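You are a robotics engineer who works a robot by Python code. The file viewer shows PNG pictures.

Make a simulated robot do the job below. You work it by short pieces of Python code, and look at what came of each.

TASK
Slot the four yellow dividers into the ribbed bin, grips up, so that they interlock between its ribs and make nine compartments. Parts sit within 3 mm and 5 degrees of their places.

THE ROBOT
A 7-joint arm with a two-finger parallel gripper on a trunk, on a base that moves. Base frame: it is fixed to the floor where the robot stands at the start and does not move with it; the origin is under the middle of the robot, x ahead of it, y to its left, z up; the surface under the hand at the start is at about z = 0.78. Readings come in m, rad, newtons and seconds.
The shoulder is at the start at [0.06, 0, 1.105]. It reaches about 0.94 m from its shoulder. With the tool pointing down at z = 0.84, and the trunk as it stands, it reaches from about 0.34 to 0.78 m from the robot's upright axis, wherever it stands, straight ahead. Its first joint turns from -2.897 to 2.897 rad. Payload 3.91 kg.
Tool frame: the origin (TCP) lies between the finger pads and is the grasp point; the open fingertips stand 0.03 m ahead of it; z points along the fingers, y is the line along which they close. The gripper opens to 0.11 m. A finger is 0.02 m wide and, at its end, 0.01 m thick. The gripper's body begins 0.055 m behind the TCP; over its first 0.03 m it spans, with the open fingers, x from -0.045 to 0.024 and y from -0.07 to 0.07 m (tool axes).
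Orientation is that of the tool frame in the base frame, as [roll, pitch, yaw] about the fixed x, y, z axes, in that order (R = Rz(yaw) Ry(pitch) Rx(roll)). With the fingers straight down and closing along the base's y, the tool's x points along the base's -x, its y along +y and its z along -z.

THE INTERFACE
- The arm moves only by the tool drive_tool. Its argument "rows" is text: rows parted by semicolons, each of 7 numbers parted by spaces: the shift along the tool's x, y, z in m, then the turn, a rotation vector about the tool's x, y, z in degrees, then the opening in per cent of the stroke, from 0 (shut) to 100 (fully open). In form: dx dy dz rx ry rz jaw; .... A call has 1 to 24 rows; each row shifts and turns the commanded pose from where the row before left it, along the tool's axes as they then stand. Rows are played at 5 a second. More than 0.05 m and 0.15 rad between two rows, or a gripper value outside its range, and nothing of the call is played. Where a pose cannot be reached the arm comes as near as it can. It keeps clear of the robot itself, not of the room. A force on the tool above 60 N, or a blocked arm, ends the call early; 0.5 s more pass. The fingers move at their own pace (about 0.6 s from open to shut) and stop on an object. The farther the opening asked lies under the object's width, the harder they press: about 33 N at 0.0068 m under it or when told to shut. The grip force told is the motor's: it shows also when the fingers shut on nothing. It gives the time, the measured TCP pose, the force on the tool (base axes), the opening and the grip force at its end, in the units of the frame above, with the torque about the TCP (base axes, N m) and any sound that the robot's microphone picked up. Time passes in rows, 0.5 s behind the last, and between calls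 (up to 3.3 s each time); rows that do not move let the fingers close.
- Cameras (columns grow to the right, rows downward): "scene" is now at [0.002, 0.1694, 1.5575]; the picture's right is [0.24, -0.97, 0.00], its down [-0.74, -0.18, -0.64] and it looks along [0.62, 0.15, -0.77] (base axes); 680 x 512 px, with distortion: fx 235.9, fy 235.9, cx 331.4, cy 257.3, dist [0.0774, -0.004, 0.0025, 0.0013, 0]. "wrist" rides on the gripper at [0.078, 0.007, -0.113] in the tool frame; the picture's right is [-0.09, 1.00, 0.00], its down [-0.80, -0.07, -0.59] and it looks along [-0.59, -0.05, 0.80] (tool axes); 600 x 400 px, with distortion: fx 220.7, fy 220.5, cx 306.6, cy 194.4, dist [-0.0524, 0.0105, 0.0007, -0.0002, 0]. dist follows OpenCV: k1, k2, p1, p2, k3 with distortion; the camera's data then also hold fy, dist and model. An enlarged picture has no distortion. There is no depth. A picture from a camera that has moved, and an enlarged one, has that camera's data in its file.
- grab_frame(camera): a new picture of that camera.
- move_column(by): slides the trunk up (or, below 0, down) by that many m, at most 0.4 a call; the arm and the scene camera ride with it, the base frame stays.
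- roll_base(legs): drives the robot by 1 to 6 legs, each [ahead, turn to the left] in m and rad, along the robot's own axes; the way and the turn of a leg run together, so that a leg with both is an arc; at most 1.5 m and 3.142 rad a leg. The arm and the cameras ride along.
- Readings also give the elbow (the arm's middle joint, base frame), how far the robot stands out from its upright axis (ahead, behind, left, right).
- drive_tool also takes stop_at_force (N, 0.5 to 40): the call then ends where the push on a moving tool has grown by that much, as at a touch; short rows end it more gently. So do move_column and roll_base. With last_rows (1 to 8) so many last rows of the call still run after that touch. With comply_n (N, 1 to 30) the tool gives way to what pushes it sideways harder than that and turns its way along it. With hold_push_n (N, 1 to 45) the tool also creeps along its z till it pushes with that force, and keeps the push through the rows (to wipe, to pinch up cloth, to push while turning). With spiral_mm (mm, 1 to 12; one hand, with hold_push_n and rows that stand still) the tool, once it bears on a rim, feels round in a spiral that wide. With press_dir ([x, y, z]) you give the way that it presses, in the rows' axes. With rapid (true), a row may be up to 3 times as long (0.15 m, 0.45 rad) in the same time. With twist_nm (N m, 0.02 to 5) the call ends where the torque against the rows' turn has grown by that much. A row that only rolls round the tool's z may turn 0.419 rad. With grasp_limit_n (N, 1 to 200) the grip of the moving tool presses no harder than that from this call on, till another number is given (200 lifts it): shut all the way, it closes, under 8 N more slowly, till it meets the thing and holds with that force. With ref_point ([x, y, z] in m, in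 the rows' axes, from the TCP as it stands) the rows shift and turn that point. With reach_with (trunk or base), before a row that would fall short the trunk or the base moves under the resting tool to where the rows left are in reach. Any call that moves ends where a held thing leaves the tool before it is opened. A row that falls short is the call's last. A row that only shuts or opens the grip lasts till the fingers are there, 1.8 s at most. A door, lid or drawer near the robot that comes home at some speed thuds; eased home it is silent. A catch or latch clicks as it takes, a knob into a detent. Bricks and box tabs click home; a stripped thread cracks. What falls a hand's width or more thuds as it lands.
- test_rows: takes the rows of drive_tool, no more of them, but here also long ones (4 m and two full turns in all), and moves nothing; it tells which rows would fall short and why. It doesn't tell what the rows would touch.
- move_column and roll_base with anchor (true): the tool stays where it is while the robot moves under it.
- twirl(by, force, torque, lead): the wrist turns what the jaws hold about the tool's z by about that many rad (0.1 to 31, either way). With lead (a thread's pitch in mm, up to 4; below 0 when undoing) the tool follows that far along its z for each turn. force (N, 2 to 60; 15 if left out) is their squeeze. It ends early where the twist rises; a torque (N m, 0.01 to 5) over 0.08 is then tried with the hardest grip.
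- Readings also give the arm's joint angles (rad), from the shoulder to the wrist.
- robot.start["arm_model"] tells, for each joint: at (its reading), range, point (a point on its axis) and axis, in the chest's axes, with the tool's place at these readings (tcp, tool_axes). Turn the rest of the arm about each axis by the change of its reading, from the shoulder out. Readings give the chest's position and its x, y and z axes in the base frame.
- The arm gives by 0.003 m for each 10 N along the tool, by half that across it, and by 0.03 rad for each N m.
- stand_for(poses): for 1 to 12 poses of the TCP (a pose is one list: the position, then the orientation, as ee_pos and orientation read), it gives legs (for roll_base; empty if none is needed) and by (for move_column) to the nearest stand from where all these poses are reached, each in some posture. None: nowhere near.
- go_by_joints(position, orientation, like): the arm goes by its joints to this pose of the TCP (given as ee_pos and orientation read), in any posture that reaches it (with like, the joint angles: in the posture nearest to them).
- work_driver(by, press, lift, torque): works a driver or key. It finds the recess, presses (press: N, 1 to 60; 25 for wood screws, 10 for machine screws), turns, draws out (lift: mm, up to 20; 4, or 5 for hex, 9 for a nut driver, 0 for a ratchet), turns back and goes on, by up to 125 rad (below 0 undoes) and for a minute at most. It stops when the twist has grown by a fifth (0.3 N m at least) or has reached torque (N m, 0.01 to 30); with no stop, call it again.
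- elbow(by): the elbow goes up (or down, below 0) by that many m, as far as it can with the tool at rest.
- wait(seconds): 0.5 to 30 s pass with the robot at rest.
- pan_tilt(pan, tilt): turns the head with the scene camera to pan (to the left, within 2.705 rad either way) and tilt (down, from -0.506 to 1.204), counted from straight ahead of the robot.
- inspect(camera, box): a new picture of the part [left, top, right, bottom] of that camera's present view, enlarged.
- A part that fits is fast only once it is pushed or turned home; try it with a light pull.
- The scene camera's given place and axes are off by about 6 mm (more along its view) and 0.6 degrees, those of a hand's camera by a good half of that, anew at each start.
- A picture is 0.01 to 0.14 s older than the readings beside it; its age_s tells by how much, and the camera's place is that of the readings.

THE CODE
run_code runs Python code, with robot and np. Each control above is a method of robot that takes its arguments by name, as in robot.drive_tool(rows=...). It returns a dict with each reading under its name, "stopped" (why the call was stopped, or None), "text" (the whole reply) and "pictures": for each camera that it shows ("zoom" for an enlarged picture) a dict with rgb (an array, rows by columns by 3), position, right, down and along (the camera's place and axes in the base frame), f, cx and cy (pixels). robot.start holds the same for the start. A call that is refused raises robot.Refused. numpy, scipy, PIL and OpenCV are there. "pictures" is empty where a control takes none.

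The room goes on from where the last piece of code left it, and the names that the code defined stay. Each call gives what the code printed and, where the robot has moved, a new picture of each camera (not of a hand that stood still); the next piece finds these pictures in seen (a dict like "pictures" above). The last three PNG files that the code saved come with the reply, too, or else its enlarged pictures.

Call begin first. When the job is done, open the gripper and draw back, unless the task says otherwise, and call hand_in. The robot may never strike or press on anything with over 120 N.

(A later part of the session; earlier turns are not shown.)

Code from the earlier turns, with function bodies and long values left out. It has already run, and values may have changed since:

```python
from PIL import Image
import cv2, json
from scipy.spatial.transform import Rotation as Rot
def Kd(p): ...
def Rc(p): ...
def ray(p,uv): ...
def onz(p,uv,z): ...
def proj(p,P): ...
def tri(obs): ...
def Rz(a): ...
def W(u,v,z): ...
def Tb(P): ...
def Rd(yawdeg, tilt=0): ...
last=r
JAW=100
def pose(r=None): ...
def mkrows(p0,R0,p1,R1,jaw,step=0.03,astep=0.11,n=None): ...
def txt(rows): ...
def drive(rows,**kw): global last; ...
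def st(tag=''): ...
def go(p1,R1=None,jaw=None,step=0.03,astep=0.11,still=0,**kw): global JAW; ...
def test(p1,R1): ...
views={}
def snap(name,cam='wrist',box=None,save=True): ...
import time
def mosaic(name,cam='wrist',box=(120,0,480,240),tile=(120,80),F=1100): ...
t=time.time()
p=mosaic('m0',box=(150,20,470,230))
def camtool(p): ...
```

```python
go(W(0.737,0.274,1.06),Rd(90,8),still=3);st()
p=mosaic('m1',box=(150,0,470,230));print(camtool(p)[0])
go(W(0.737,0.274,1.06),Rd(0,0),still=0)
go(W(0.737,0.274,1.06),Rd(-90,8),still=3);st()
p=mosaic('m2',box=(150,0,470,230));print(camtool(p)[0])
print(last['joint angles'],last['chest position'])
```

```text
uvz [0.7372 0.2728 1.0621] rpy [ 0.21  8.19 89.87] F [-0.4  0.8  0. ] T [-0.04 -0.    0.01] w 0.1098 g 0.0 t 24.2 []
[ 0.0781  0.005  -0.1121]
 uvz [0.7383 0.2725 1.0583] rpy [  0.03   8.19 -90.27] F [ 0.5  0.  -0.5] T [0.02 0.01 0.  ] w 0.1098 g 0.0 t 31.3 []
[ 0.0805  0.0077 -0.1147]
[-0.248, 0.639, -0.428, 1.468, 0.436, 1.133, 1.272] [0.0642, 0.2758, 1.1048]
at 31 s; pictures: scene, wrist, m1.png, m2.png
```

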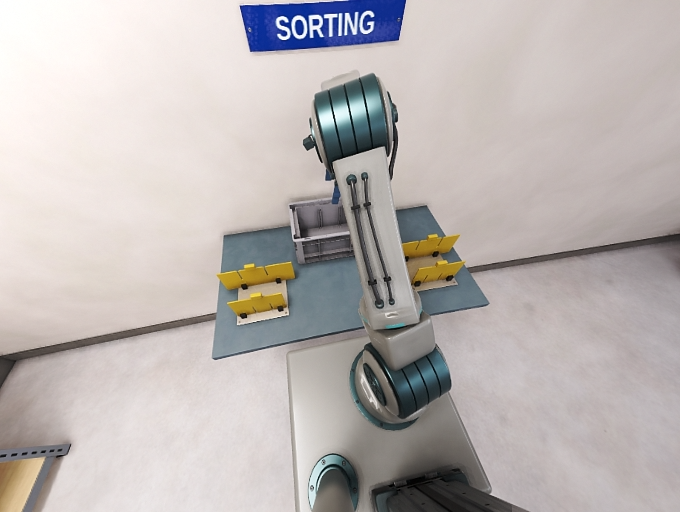

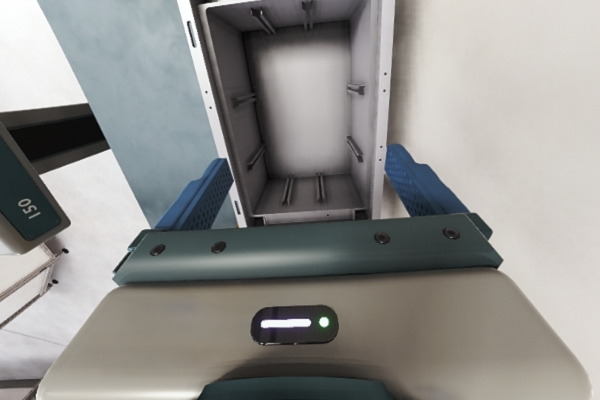

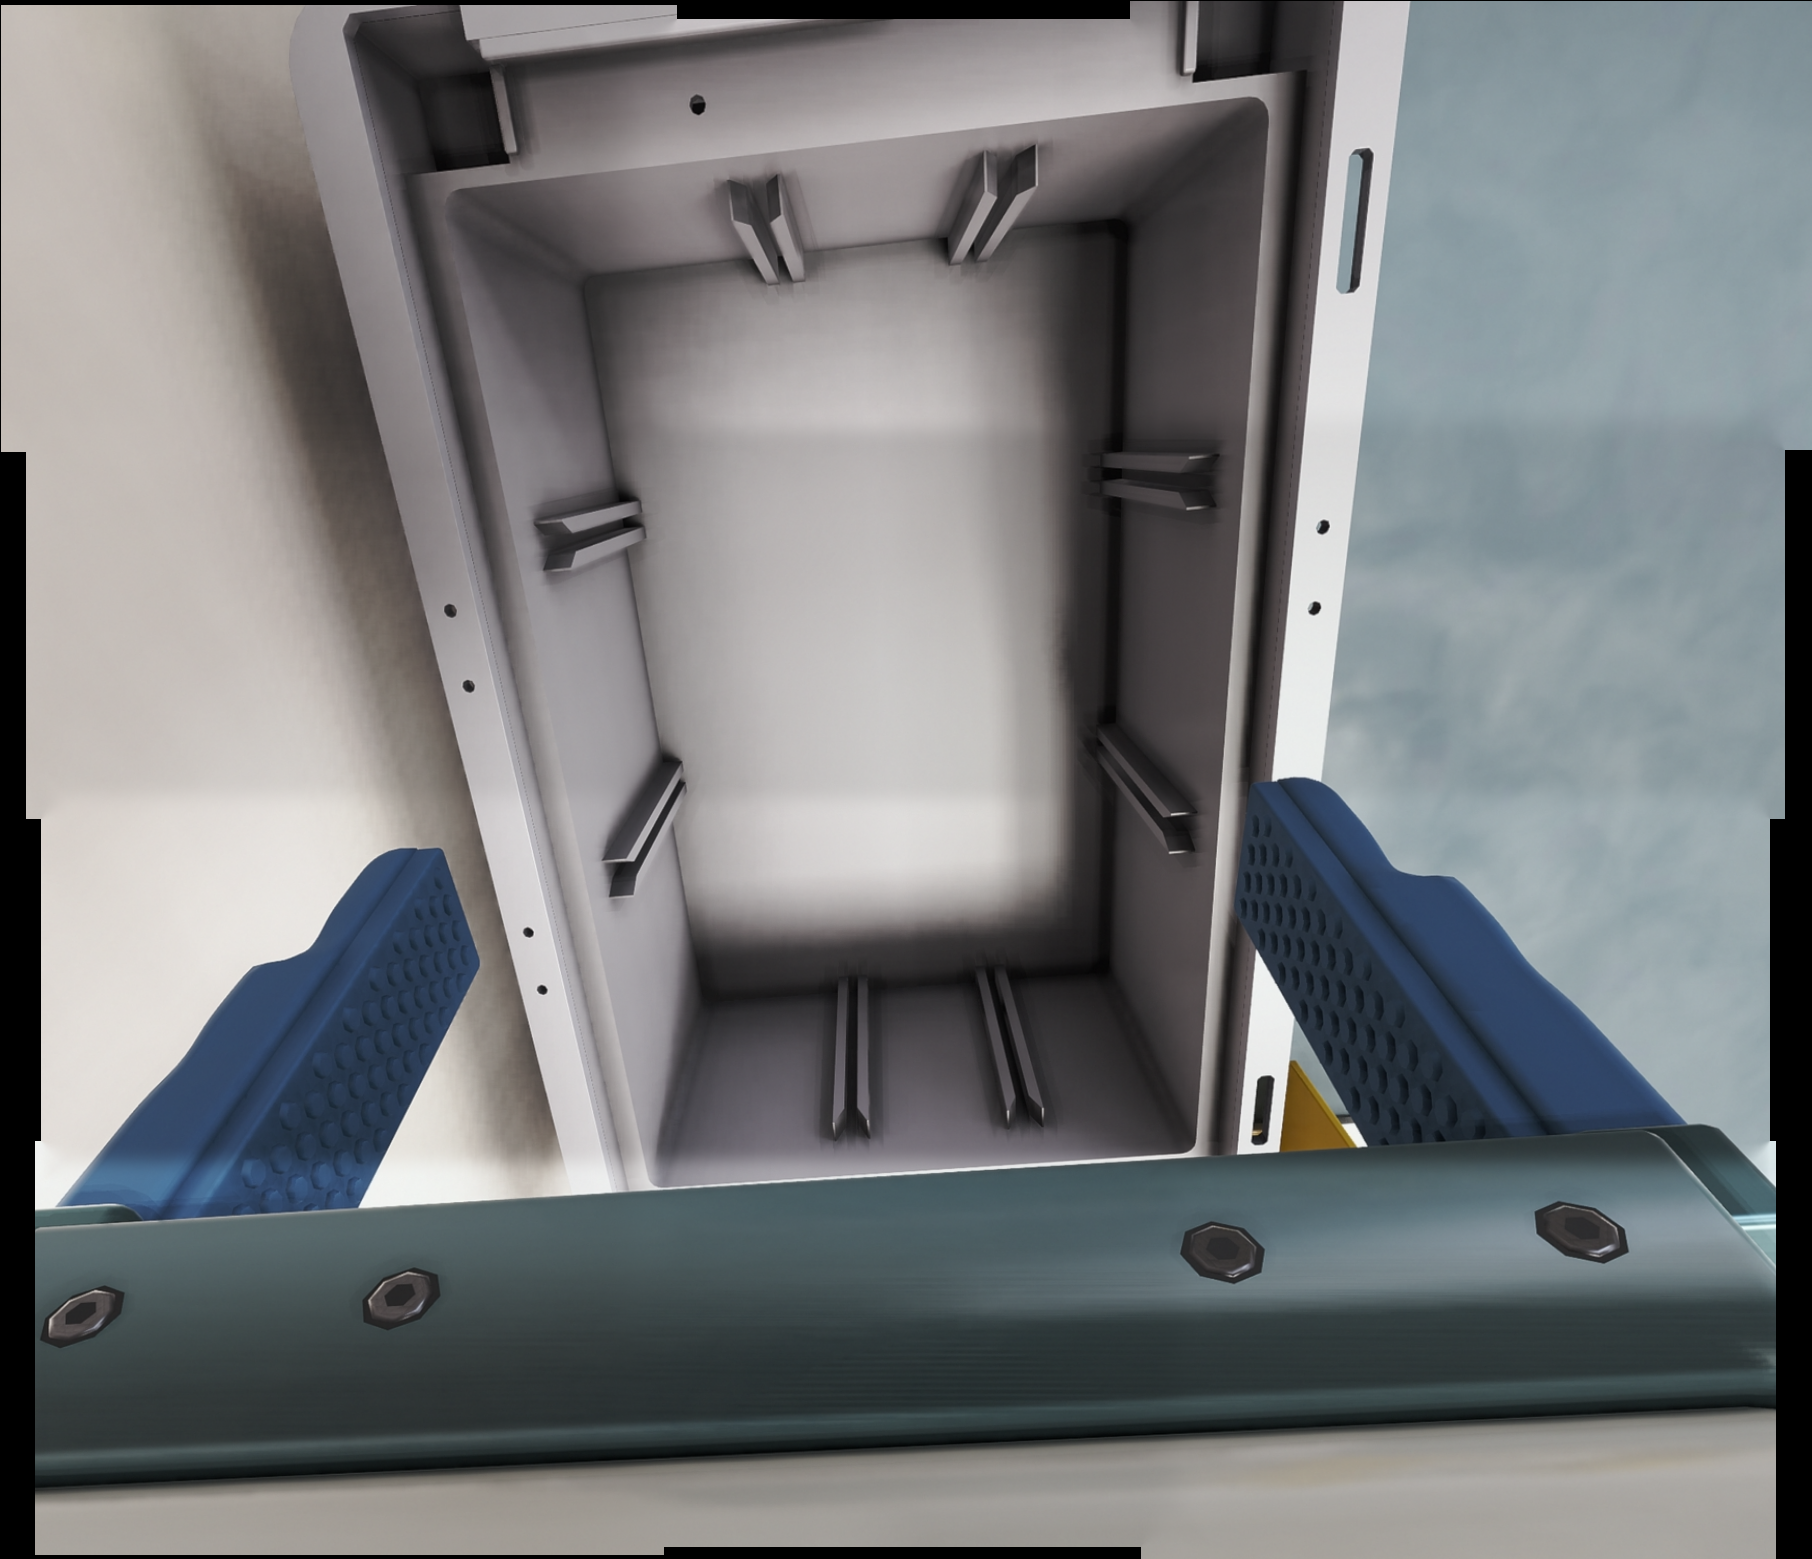

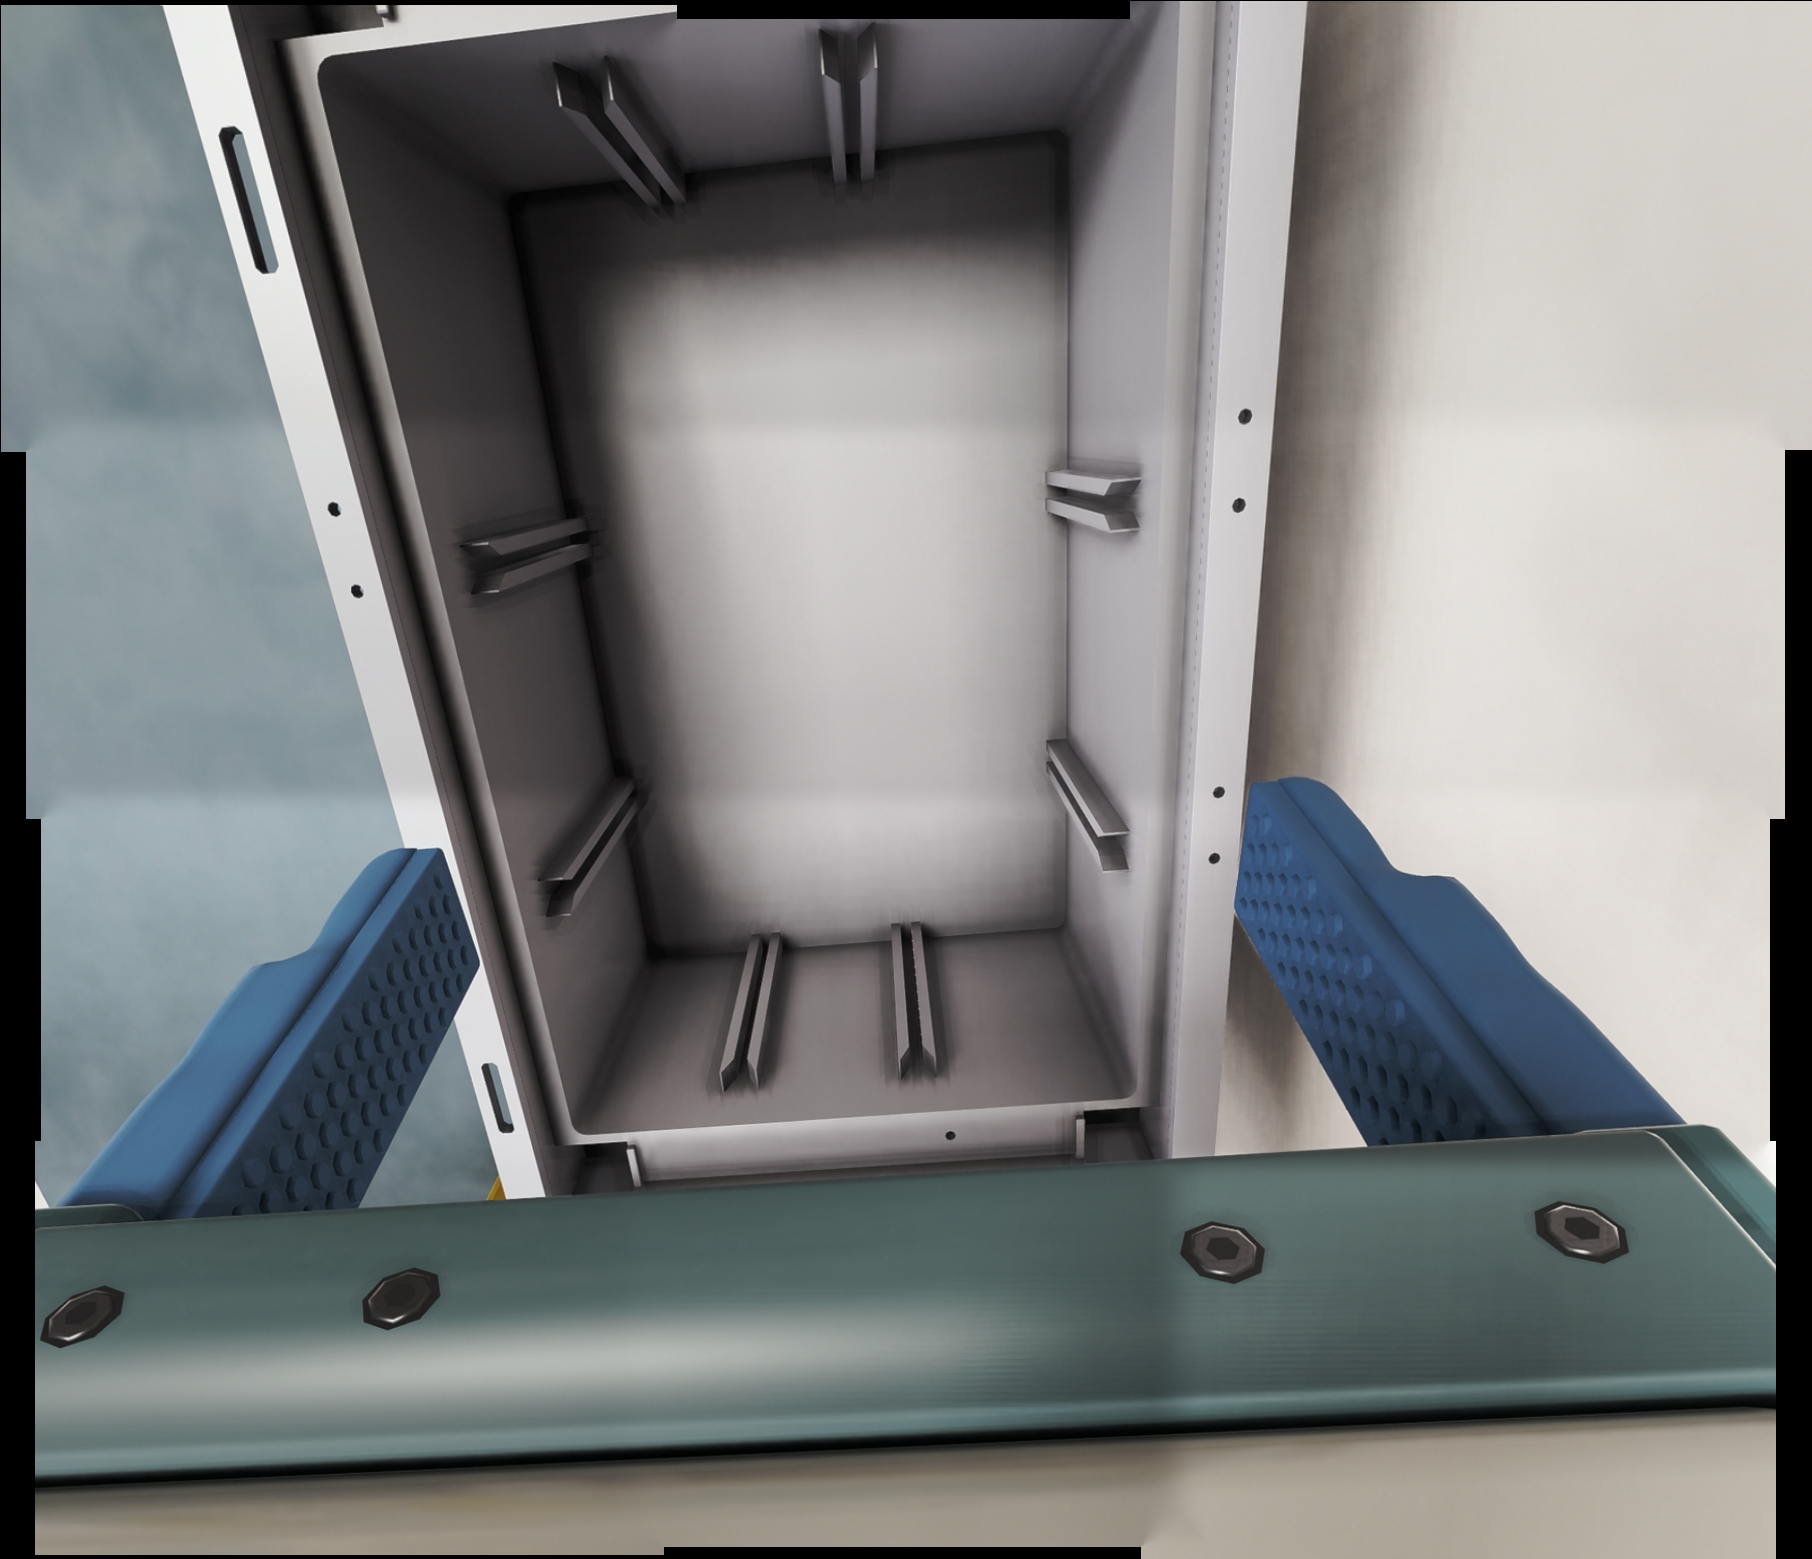

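```python
def hole(p,uv,rad=13):
    g=cv2.cvtColor(p['rgb'],cv2.COLOR_RGB2GRAY).astype(float)
    x,y=int(round(uv[0])),int(round(uv[1]))
    s=g[y-rad:y+rad+1,x-rad:x+rad+1]
    bg=np.percentile(s,65);m=(s<bg*0.8).astype(np.uint8)
    n,lab,stt,cen=cv2.connectedComponentsWithStats(m)
    if n<2: return None
    i=1+np.argmin(np.linalg.norm(cen[1:]-rad,axis=1)+100*(stt[1:,4]<15))
    hull=cv2.convexHull(np.argwhere(lab==i)[:,::-1].astype(np.int32));M=cv2.moments(hull)
    if M['m00']==0: return None
    return np.array([M['m10']/M['m00']+x-rad,M['m01']/M['m00']+y-rad])
obs0={'m0':dict(F1=(630,232),F2=(714,222),F3=(1035,187),F4=(1122,177),B1=(752,1061),B2=(812,1057),B3=(1043,1043),B4=(1105,1039),Lp=(1489,503)),
'm1':dict(F1=(1323,526),F2=(1314,608),B1=(450,610),B2=(468,686),B3=(528,932),B4=(542,989),Lm=(698,104)),
'm2':dict(F4=(334,509),F3=(357,591),B4=(1245,416),B3=(1238,505),B2=(1218,792),B1=(1214,858),Lm=(950,1135))}
OB={v:{k:hole(views[v],uv) for k,uv in o.items()} for v,o in obs0.items()}
print({v:{k:np.round(OB[v][k]-obs0[v][k],1).tolist() for k in OB[v]} for v in OB})
H={}
for k in ['F1','F2','F3','F4','B1','B2','B3','B4','Lm']:
    X,e=tri([(views[v],OB[v][k]) for v in OB if k in OB[v]]);H[k]=X;print(k,Tb(X),e)
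```

```text
{'m0': {'F1': [-0.1, -0.7], 'F2': [-0.5, 0.1], 'F3': [-0.2, -0.0], 'F4': [0.4, 0.5], 'B1': [-0.2, 0.1], 'B2': [0.0, 0.0], 'B3': [-0.3, -0.8], 'B4': [-0.1, -0.7], 'Lp': [-0.1, 0.1]}, 'm1': {'F1': [-0.4, 0.8], 'F2': [0.1, -0.1], 'B1': [-0.1, 0.4], 'B2': [0.3, -0.2], 'B3': [-0.1, 0.1], 'B4': [-0.0, 0.5], 'Lm': [-0.8, 0.4]}, 'm2': {'F4': [-0.1, -0.0], 'F3': [-0.4, -0.3], 'B4': [-0.4, 0.1], 'B3': [0.4, -0.1], 'B2': [0.5, -0.2], 'B1': [-0.3, 0.1], 'Lm': [0.1, 0.3]}}
F1 [0.6327 0.2376 0.9213] [0.25, 0.25]
F2 [0.6327 0.2542 0.9214] [0.23, 0.23]
F3 [0.633  0.3166 0.9245] [0.35, 0.35]
F4 [0.6331 0.333  0.9246] [0.32, 0.32]
B1 [0.8259 0.2376 0.9224] [0.64, 0.52, 0.43]
B2 [0.826  0.2542 0.9222] [0.66, 0.51, 0.5]
B3 [0.8262 0.3165 0.922 ] [0.83, 0.63, 0.77]
B4 [0.8261 0.3331 0.9221] [0.86, 0.66, 0.83]
Lm [0.758  0.151  0.9071] [0.09, 0.09]
at 31 s; pictures: none, as the robot has not moved
```

```python
CAM_T=np.array([0.078,0.007,-0.113]); CAM_R=camtool(views['m0'])[1]
CMD=[W(0.737,0.274,1.06),Rd(-90,8)]
_p,_R=pose(); CMD=[_p.copy(),_R.copy()]
def goc(p1,R1=None,jaw=None,step=0.03,astep=0.11,still=0,**kw):
    global JAW,CMD
    if jaw is not None: JAW=jaw
    p0,R0=CMD
    if R1 is None: R1=R0
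    rows=mkrows(p0,R0,np.array(p1,float),R1,JAW,step,astep)+[[0]*6+[JAW]]*still
    r=drive(rows,**kw)
    CMD=[np.array(p1,float),R1]
    if r['stopped']: CMD=list(pose())
    return r
def visible(p0,uv):
    x,y=uv
    if not(15<x<585 and 12<y<205): return False
    if y>135 and (140<x<245 or 375<x<480): return False
    return True
def holes_view(name):
    p0=snap(name,save=False);o={}
    for k in ['F1','F2','F3','F4','B1','B2','B3','B4']:
        uv=proj(p0,H[k])[0]
        if not visible(p0,uv): continue
        x=int(np.clip(uv[0]-54,0,492));y=int(np.clip(uv[1]-36,0,328))
        z=robot.inspect(camera='wrist',box=[x,y,x+108,y+72])['pictures']['zoom']
        q=proj(z,H[k])[0]
        if not(32<q[0]<z['rgb'].shape[1]-32 and 32<q[1]<z['rgb'].shape[0]-32): continue
        g=cv2.GaussianBlur(cv2.cvtColor(z['rgb'],cv2.COLOR_RGB2GRAY).astype(np.float32),(0,0),4)
        g2=cv2.GaussianBlur(cv2.medianBlur(cv2.cvtColor(z['rgb'],cv2.COLOR_RGB2GRAY),31).astype(np.float32),(0,0),1)
        dd=g2-g;xi,yi=int(q[0]),int(q[1]);s=dd[yi-17:yi+18,xi-17:xi+18];j,i=np.unravel_index(s.argmax(),s.shape)
        h=hole(z,(xi-17+i,yi-17+j),rad=13)
        if h is None: continue
        o[k]=np.array([(h[0]-z['cx'])/z['f'],(h[1]-z['cy'])/z['f']])
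    return dict(name=name,obs=o,pos=np.array(p0['position']),R=Rc(p0),tool=pose(),cmd=[CMD[0].copy(),CMD[1].copy()])
CV=[]
for i,(u,v,z,yw,tl) in enumerate([(0.73,0.30,1.06,-90,0),(0.73,0.285,1.02,-90,0),(0.71,0.30,1.10,-45,5),(0.72,0.28,1.10,0,0),(0.73,0.28,1.06,0,8),(0.69,0.30,1.10,0,0),(0.72,0.26,1.08,45,5),(0.73,0.26,1.06,90,0),(0.73,0.29,1.02,90,10),(0.72,0.28,1.12,90,0)]):
    goc(W(u,v,z),Rd(yw,tl),still=3)
    c=holes_view('c%d'%i);CV.append(c)
    print(i,len(c['obs']),'ee-cmd',Tb(c['tool'][0]-CMD[0])*1000,'cam-cmd',Tb(c['pos']-CMD[0]-CMD[1]@CAM_T)*1000,'rot',np.degrees(Rot.from_matrix(c['tool'][1]@CMD[1].T).as_rotvec()).round(2),np.degrees(Rot.from_matrix(c['R']@CAM_R.T@CMD[1].T).as_rotvec()).round(2))
for f in ['c0']: pass
Image.fromarray(np.zeros((8,8,3),np.uint8)).save('blank.png')
```

```text
0 4 ee-cmd [-0.8489  0.4888  1.2   ] cam-cmd [-0.8048  0.2437  2.2   ] rot [-0.01  0.03  0.07] [-0.   -0.21  0.18]
1 4 ee-cmd [-0.3405 -0.4872 -0.1   ] cam-cmd [ 0.92   -0.7224  1.5   ] rot [-0.01  0.03  0.07] [-0.02 -0.12  0.13]
2 6 ee-cmd [ 1.3504 -0.0344 -0.5   ] cam-cmd [-0.7697  0.1482  0.6319] rot [-0.3  -0.16  0.12] [-0.24 -0.23  0.05]
3 8 ee-cmd [-1.2232  0.3633  0.8   ] cam-cmd [-0.7337  0.6724  1.9   ] rot [-0.04  0.05  0.09] [-0.    0.03  0.15]
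4 6 ee-cmd [-0.5758  1.1077 -0.3   ] cam-cmd [-0.0404  0.3185  0.3442] rot [-0.2  -0.07  0.18] [-0.13 -0.02  0.11]
5 8 ee-cmd [-2.8078  0.8538  0.6   ] cam-cmd [-2.5677  1.5061  1.9   ] rot [-0.15 -0.02  0.09] [ 0.12 -0.04  0.15]
6 7 ee-cmd [0.1569 0.3008 1.2   ] cam-cmd [ 0.557  -0.6967  1.0319] rot [-0.13 -0.02  0.42] [-0.13 -0.02  0.44]
7 4 ee-cmd [-1.3012  1.176   0.    ] cam-cmd [-0.914   0.9478  1.5   ] rot [-0.13 -0.29 -0.07] [-0.19 -0.05 -0.02]
8 4 ee-cmd [0.9877 0.9847 2.3   ] cam-cmd [0.6714 1.7271 2.5722] rot [-0.16 -0.29  0.26] [-0.23 -0.12  0.23]
9 6 ee-cmd [0.3217 2.4474 1.2   ] cam-cmd [-0.8821  1.7623  1.8   ] rot [-0.22 -0.42  0.16] [-0.23 -0.29  0.15]
at 48 s; pictures: scene, wrist, blank.png
```

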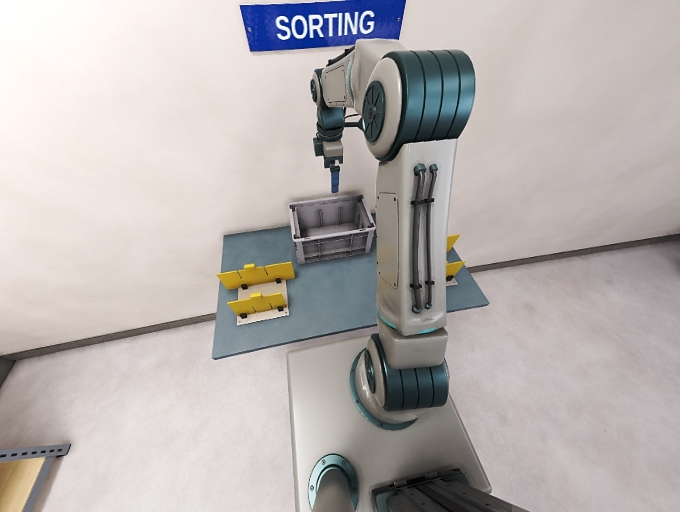

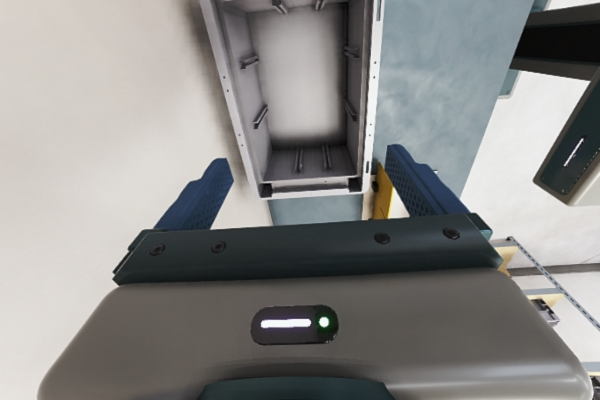

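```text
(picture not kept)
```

```python
from scipy.optimize import least_squares
ALL=list(CV)
for v in OB:
    p=views[v]
    ALL.append(dict(name=v,obs={k:np.array([(h[0]-p['cx'])/p['f'],(h[1]-p['cy'])/p['f']]) for k,h in OB[v].items() if k in H},pos=np.array(p['position']),R=Rc(p),tool=p['tool'],cmd=None))
keys=list(H)
def rv(x): return Rot.from_rotvec(x).as_matrix()
def srcpose(c,src):
    if src=='cam': return c['pos'],c['R']
    if src=='ee': return c['tool'][0]+c['tool'][1]@CAM_T,c['tool'][1]@CAM_R
    if src=='avg':
        a,b=srcpose(c,'cam'),srcpose(c,'ee')
        return (a[0]+b[0])/2,a[1]@rv(Rot.from_matrix(a[1].T@b[1]).as_rotvec()/2)
    if src=='cmd': return c['cmd'][0]+c['cmd'][1]@CAM_T,c['cmd'][1]@CAM_R
def BA(src,VS,sp=0.0007,sr=0.0015):
    n=len(VS)
    def res(x,rep=False):
        dt,dr=x[:3],x[3:6];P=x[6:6+3*len(keys)].reshape(-1,3);dv=x[6+3*len(keys):].reshape(-1,6);o=[];px=[]
        for c,d in zip(VS,dv):
            p,R=srcpose(c,src)
            p=p+R@dt+d[:3];R=rv(d[3:])@R@rv(dr)
            for k,h in c['obs'].items():
                X=R.T@(P[keys.index(k)]-p);px+=list((X[:2]/X[2]-h)*1100)
            o+=list(d[:3]/sp)+list(d[3:]/sr)
        o+=list(dt/0.004)+list(dr/0.008)+list((P-np.array([H[k] for k in keys])).ravel()/0.05)
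        if rep: return np.array(px),dv,P
        return np.r_[np.array(px)/0.5,o]
    x0=np.r_[np.zeros(6),np.ravel([H[k] for k in keys]),np.zeros(6*n)]
    s=least_squares(res,x0,loss='soft_l1',x_scale=0.001)
    px,dv,P=res(s.x,True)
    cov=np.linalg.inv(s.jac.T@s.jac)
    print(src,'cost',round(s.cost,1),'px rms',px.std().round(2),'max',abs(px).max().round(1),'dt',(CAM_R@s.x[:3])*1000,'dr',np.degrees(s.x[3:6]),'sd',np.sqrt(np.diag(cov))[:6]*1000,'\n  dv sd',dv[:,:3].std(0)*1000,np.degrees(dv[:,3:].std(0)))
    return s.x[:6],P,dv
for src in ['cam','ee','avg']: out=BA(src,ALL)
BA('cmd',CV);BA('cam',CV)
print(Tb(out[1]))
```

```text
cam cost 14.7 px rms 0.08 max 0.2 dt [-3.2148 -0.2006  1.3653] dr [ 0.2947 -0.0085 -0.4673] sd [0.7471 1.643  2.8773 1.948  4.6567 7.6688] 
  dv sd [0.5306 0.5727 0.5054] [0.0318 0.0258 0.0395]
ee cost 12.5 px rms 0.08 max 0.2 dt [-3.1304  0.6867  1.6497] dr [ 0.3178 -0.2401  0.0503] sd [0.6899 1.6303 2.8058 1.9082 3.8936 6.1338] 
  dv sd [0.3512 0.5064 0.5448] [0.0244 0.0241 0.0471]
avg cost 8.0 px rms 0.07 max 0.2 dt [-3.227   0.3041  1.4231] dr [ 0.3025 -0.1425 -0.1827] sd [0.6807 1.5213 2.7262 1.8934 3.9559 6.292 ] 
  dv sd [0.3232 0.3473 0.3476] [0.0204 0.0193 0.0309]
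cmd cost 16.4 px rms 0.09 max 0.3 dt [-4.4984 -0.0212  0.9522] dr [ 0.4744 -0.1549 -0.1399] sd [1.0197 2.1771 3.486  2.6078 4.8037 6.7024] 
  dv sd [0.8166 0.4721 0.5956] [0.0196 0.0379 0.0937]
cam cost 9.2 px rms 0.08 max 0.2 dt [-3.1399 -0.165   2.2993] dr [ 0.3027 -0.0965 -0.361 ] sd [1.0012 1.9051 3.2067 2.4476 5.1585 7.8263] 
  dv sd [0.514  0.3976 0.527 ] [0.0286 0.0194 0.0346]
[[0.6351 0.2379 0.9281]
 [0.635  0.254  0.928 ]
 [0.6349 0.3142 0.928 ]
 [0.6349 0.3302 0.9281]
 [0.8223 0.2382 0.9281]
 [0.8222 0.2543 0.9281]
 [0.8221 0.3145 0.9281]
 [0.8221 0.3306 0.9281]
 [0.7569 0.154  0.9123]]
at 48 s; pictures: none, as the robot has not moved
```

```python
m1=views['m1'];m2=views['m2']
def blob(p,uv,rad=55):
    g=cv2.cvtColor(p['rgb'],cv2.COLOR_RGB2HSV).astype(float)
    return np.array(uv,float)
crop=np.hstack([m2['rgb'][y-60:y+60,max(x-60,0):max(x-60,0)+120] for x,y in [(82,1316),(401,1298),(1222,1251),(1581,1232),(441,850),(479,965),(1251,786),(1235,910)]])
crop=np.vstack([crop[:,:480],crop[:,480:]])
Image.fromarray(cv2.resize(crop,None,fx=3,fy=3,interpolation=cv2.INTER_CUBIC)).save('crop.png')
def nrm(p,uv): return np.array([(uv[0]-p['cx'])/p['f'],(uv[1]-p['cy'])/p['f']])
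x6=out[0]
ct=CAM_T+CAM_R@x6[:3];cR=CAM_R@rv(x6[3:])
for uv,y in [((441,850),-.0549),((479,965),-.0549),((1251,786),.0549),((1235,910),.0549)]:
    d=cR@np.r_[nrm(m2,uv),1];print(ct+d*(y-ct[1])/d[1], ct+d*(0.03-ct[2])/d[2])
for uv in [(82,1316),(401,1298),(1222,1251),(1581,1232)]:
    d=cR@np.r_[nrm(m2,uv),1];print(ct+d*(0.024-ct[0])/d[0])
```

```text
[ 0.0106 -0.0549  0.0255] [ 0.0085 -0.057   0.03  ]
[-0.0082 -0.0549  0.0253] [-0.011 -0.057  0.03 ]
[0.0109 0.0549 0.0251] [0.0086 0.0566 0.03  ]
[-0.0077  0.0549  0.0246] [-0.0109  0.0568  0.03  ]
[ 0.024  -0.0454 -0.0666]
[ 0.024  -0.0249 -0.0666]
[ 0.024   0.0251 -0.0664]
[ 0.024   0.0457 -0.0665]
at 48 s; pictures: crop.png
```

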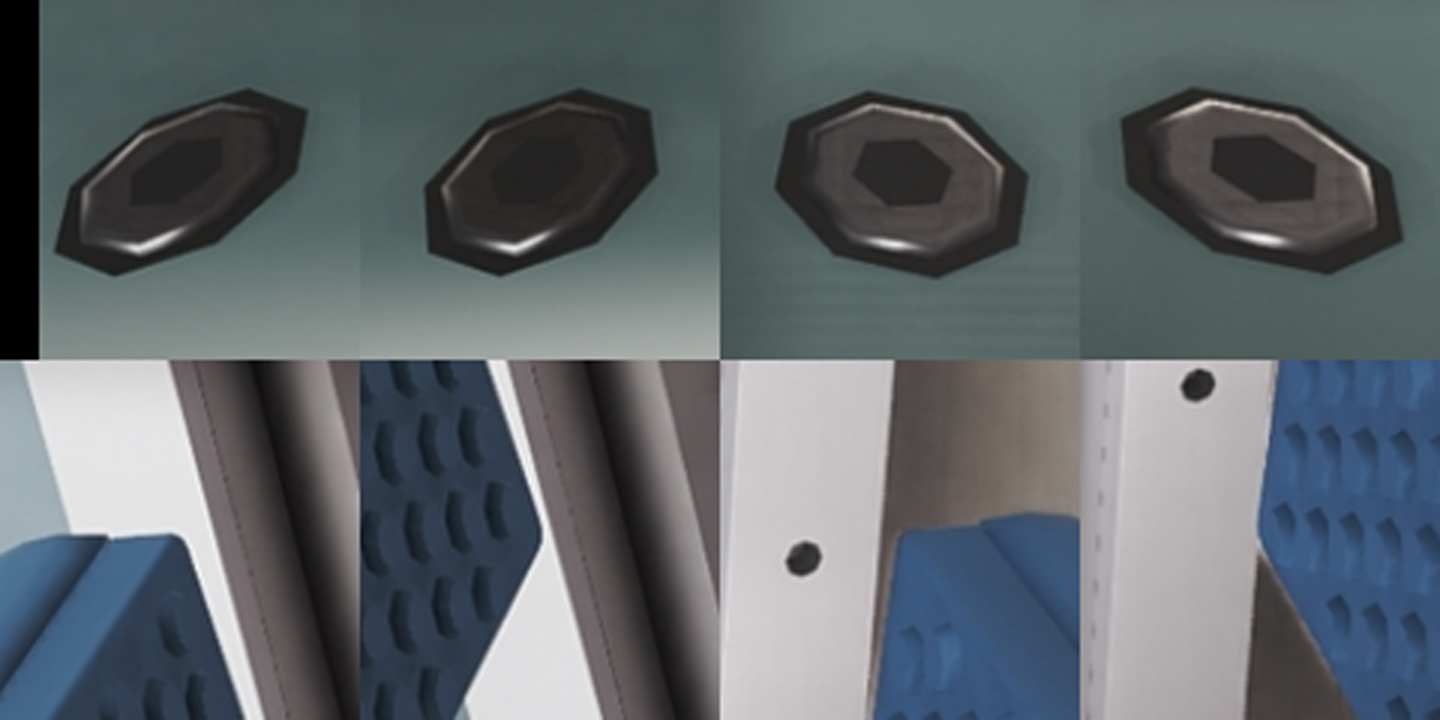

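```python
HP={k:out[1][i] for i,k in enumerate(keys)}
def fixed(p,dv=None):
    c=dict(pos=np.array(p['position']),R=Rc(p),tool=p['tool'])
    pp,R=srcpose(c,'avg')
    pp=pp+R@x6[:3];R=R@rv(x6[3:])
    if dv is not None: pp=pp+dv[:3];R=rv(dv[3:])@R
    q=dict(p);q.update(position=pp,right=R[:,0],down=R[:,1],along=R[:,2]);return q
FV={v:fixed(views[v],out[2][10+i]) for i,v in enumerate(['m0','m1','m2'])}
def crops(items,name,rad=50,s=4,cols=4):
    ims=[]
    for p,(x,y) in items:
        x=int(round(x));y=int(round(y))
        im=cv2.copyMakeBorder(p['rgb'],rad*2,rad*2,rad*2,rad*2,cv2.BORDER_CONSTANT)[y+rad:y+3*rad,x+rad:x+3*rad]
        im=cv2.resize(im,None,fx=s,fy=s,interpolation=cv2.INTER_CUBIC).astype(np.float32)
        lo,hi=np.percentile(im,[0.5,99.8]);im=((im-lo)/(hi-lo+1)).clip(0,1)**0.8*255
        im=np.ascontiguousarray(im.astype(np.uint8))
        for t in range(int(np.ceil((x-rad)/20)*20),x+rad,20):
            X=int((t-(x-rad)+.5)*s);cv2.line(im,(X,0),(X,6),(0,255,0),1);cv2.putText(im,str(t),(X-14,18),0,0.38,(0,255,0),1)
        for t in range(int(np.ceil((y-rad)/20)*20),y+rad,20):
            Y=int((t-(y-rad)+.5)*s);cv2.line(im,(0,Y),(6,Y),(0,255,0),1);cv2.putText(im,str(t),(8,Y+4),0,0.38,(0,255,0),1)
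        ims.append(im)
    while len(ims)%cols: ims.append(np.zeros_like(ims[0]))
    Image.fromarray(np.vstack([np.hstack(ims[i:i+cols]) for i in range(0,len(ims),cols)])).save(name+'.png')
def T(*a):
    X,e=tri([(FV[v],uv) for v,uv in a]);return Tb(X),e
# inner opening corners and floor corners
print('open F-',T(('m0',(307,348)),('m1',(1268,96)),('m2',(574,1137))))
print('open F+',T(('m0',(1487,225)),('m1',(1196,1152)),('m2',(316,57))))
print('open B-',T(('m0',(480,1009)),('m1',(443,192)),('m2',(1137,1096))))
print('floor B-',T(('m0',(585,838)),('m1',(583,275)),('m2',(1066,927))))
print('floor F+',T(('m0',(1272,281)),('m1',(1110,972)),('m2',(506,194))))
m0=views['m0']
crops([(m0,(1390,470)),(m1,(1025,1105)),(m2,(585,85)),(m0,(425,565)),(m1,(1010,175)),(m2,(740,1070)),(m0,(728,935)),(m1,(560,545)),(m2,(1110,845))],'crop',cols=3)
```

```text
open F- (array([0.6479, 0.1629, 0.9129]), [0.82, 0.37, 0.63])
open F+ (array([0.6473, 0.406 , 0.9117]), [0.23, 0.7, 0.59])
open B- (array([0.81  , 0.1628, 0.9119]), [0.24, 0.52, 0.38])
floor B- (array([0.8102, 0.1622, 0.7849]), [0.6, 0.68, 0.54])
floor F+ (array([0.6479, 0.4049, 0.7883]), [0.67, 0.7, 0.55])
at 48 s; pictures: crop.png
```

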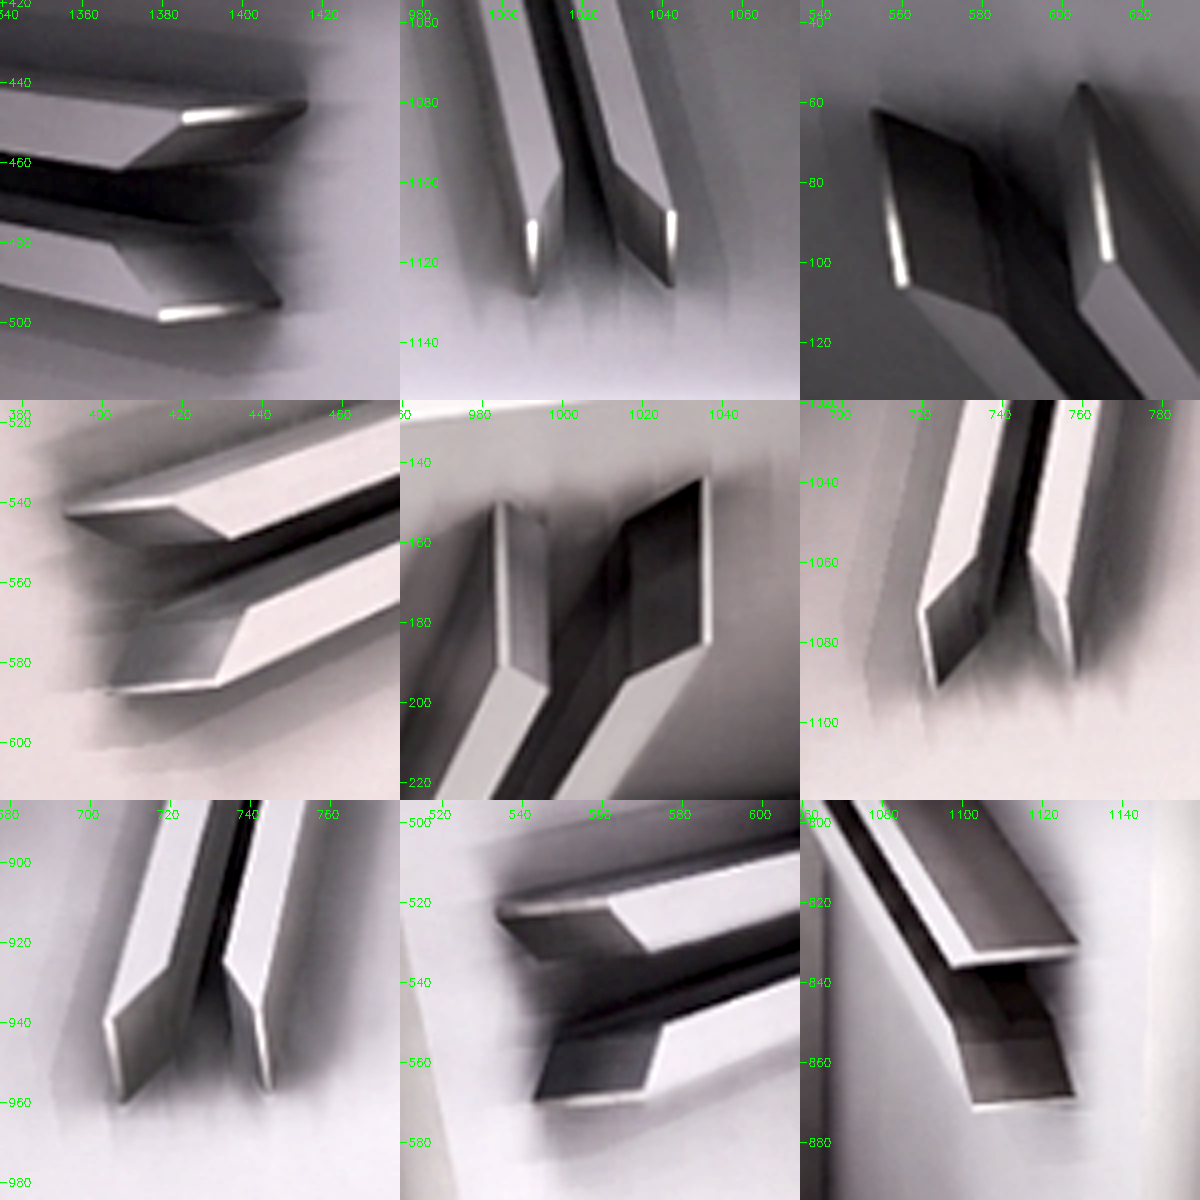

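```python
print('+v wall front pair')
print(' tip F',T(('m0',(1385,448.5)),('m1',(1042,1107)),('m2',(560,106))))
print(' tip B',T(('m0',(1379,498)),('m1',(1007,1109.5)),('m2',(611,99.5))))
print(' in F',T(('m0',(1369.5,461.5)),('m1',(1028,1095)),('m2',(585,113))))
print(' in B',T(('m0',(1367.5,480)),('m1',(1014.5,1096)),('m2',(604,111))))
print(' wall F',T(('m0',(1416,446)),('m1',(1042.5,1126)),('m2',(553,61.5))))
print('-v wall front pair')
print(' tip F',T(('m0',(418,540)),('m1',(1036,185)),('m2',(720,1072))))
print(' tip B',T(('m0',(428,585.5)),('m1',(985,191)),('m2',(755,1069))))
print(' in F',T(('m0',(432,549)),('m1',(1016,194)),('m2',(733.5,1058.5))))
print(' in B',T(('m0',(436,566.5)),('m1',(996.5,197)),('m2',(746.5,1057.5))))
print(' wall F',T(('m0',(390,542.5)),('m1',(1036,143)),('m2',(723,1091.5))))
print('back wall -v pair')
print(' tip -',T(('m0',(704.5,939.5)),('m1',(561.5,520)),('m2',(1102.5,871))))
print(' tip +',T(('m0',(742.5,937)),('m1',(570.5,567.5)),('m2',(1103,832))))
print(' in -',T(('m0',(719.5,926)),('m1',(571.5,532)),('m2',(1097.5,851))))
print(' in +',T(('m0',(733.5,925)),('m1',(575,550.5)),('m2',(1097,836))))
print(' wall -',T(('m0',(707.5,960)),('m1',(534,522)),('m2',(1128,869))))
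print('centre',Tb(np.mean([HP[k] for k in keys[:8]],0)))
d=Tb(HP['F4']-HP['F1']+HP['B4']-HP['B1']);e=Tb(sum(HP['B%d'%i]-HP['F%d'%i] for i in range(1,5)));print('yaw',np.degrees(-d[0]/d[1]),np.degrees(e[1]/e[0]))
goc(W(0.62,0.40,1.10),Rd(30,0));goc(W(0.50,0.557,1.06),Rd(0,0),still=3);st()
p=mosaic('l0',box=(130,0,460,215))
```

```text
+v wall front pair
 tip F (array([0.6889, 0.399 , 0.8928]), [0.06, 0.11, 0.06])
 tip B (array([0.6996, 0.399 , 0.8928]), [0.04, 0.15, 0.11])
 in F (array([0.6922, 0.3993, 0.8846]), [0.08, 0.08, 0.06])
 in B (array([0.6964, 0.3993, 0.8848]), [0.11, 0.14, 0.05])
 wall F (array([0.6889, 0.4061, 0.8927]), [0.02, 0.03, 0.01])
-v wall front pair
 tip F (array([0.6894, 0.1693, 0.8928]), [0.14, 0.06, 0.09])
 tip B (array([0.7001, 0.1693, 0.8927]), [0.11, 0.05, 0.1])
 in F (array([0.6926, 0.1692, 0.8847]), [0.08, 0.02, 0.08])
 in B (array([0.6968, 0.1693, 0.8851]), [0.06, 0.11, 0.05])
 wall F (array([0.6893, 0.1622, 0.8927]), [0.13, 0.09, 0.07])
back wall -v pair
 tip - (array([0.803 , 0.2239, 0.8928]), [0.11, 0.03, 0.11])
 tip + (array([0.8032, 0.2346, 0.8922]), [0.26, 0.18, 0.26])
 in - (array([0.803 , 0.227 , 0.8848]), [0.15, 0.08, 0.08])
 in + (array([0.803 , 0.2313, 0.8848]), [0.09, 0.13, 0.17])
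 wall - (array([0.8099, 0.2237, 0.8923]), [0.11, 0.11, 0.09])
centre [0.7286 0.2842 0.9281]
yaw 0.10828008552640328 0.1057826295773901
 uvz [0.4967 0.5571 1.058 ] rpy [-0.38 -0.11 -0.14] F [-0.4  0.1 -0.2] T [-0.04 -0.   -0.02] w 0.1098 g 0.0 t 52.2 []
at 52 s; pictures: scene, wrist
```

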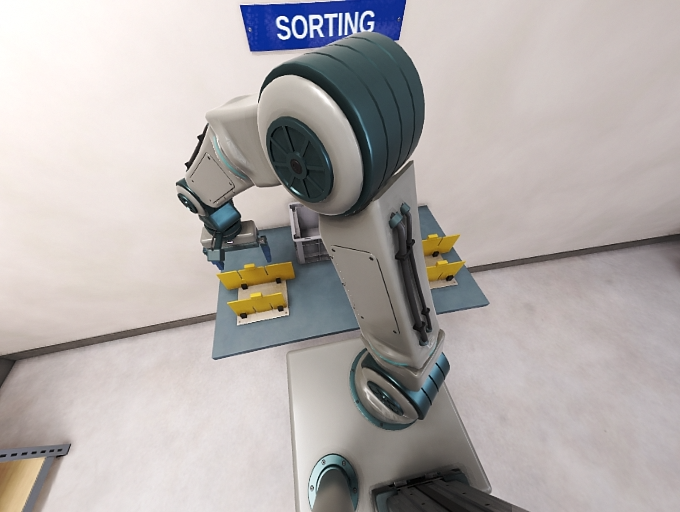

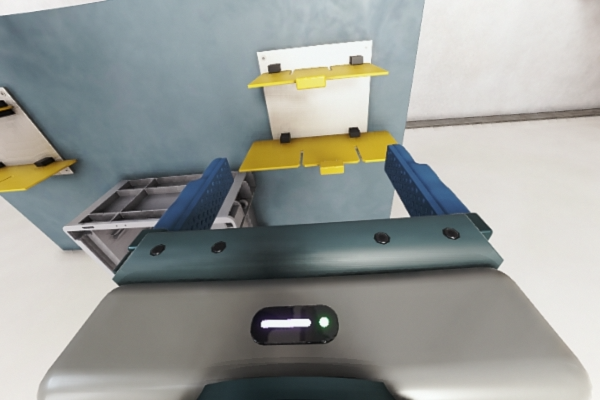

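View /workdir/runs/start0/l0.png

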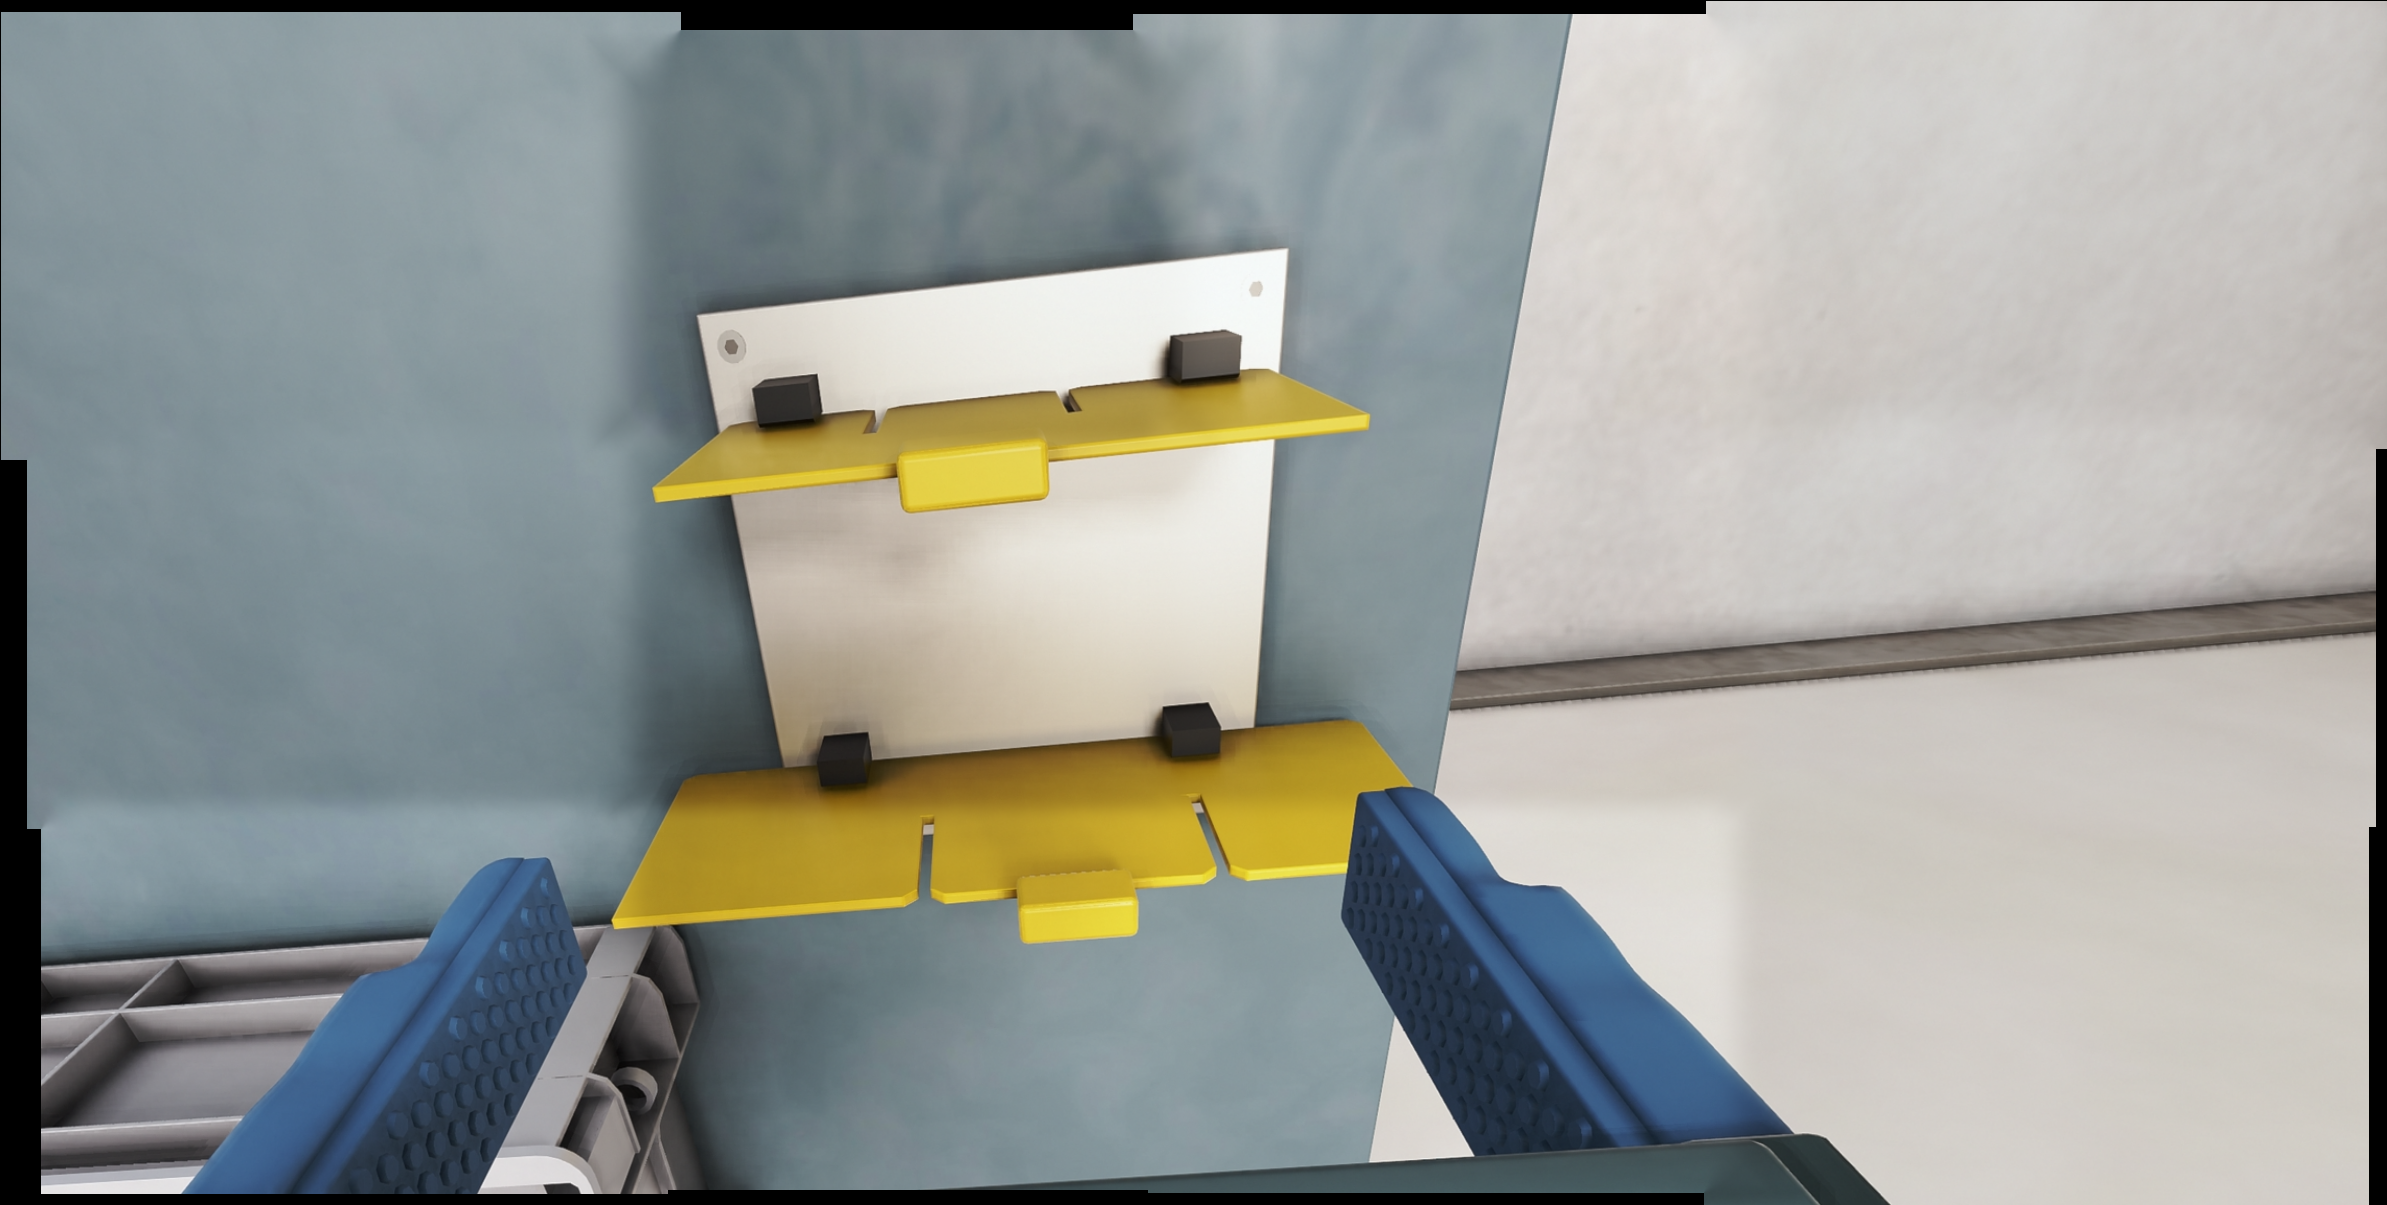

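```python
goc(W(0.47,0.575,1.04),Rd(0,-15),still=3);st()
p=mosaic('l1',box=(200,0,410,215))
goc(W(0.53,0.56,1.05),Rd(90,8),still=3);st()
p=mosaic('l2',box=(200,0,410,215))
```

```text
uvz [0.4682 0.574  1.0374] rpy [ -0.26 -14.95   0.03] F [ 0.2  0.2 -0.2] T [ 0.01  0.03 -0.03] w 0.1098 g 0.1 t 53.5 []
 uvz [0.5287 0.5614 1.0474] rpy [-0.38  8.59 89.99] F [-0.9 -0.2 -0.3] T [-0.01 -0.01  0.02] w 0.1098 g 0.0 t 57.2 []
at 57 s; pictures: scene, wrist, l1.png, l2.png
```

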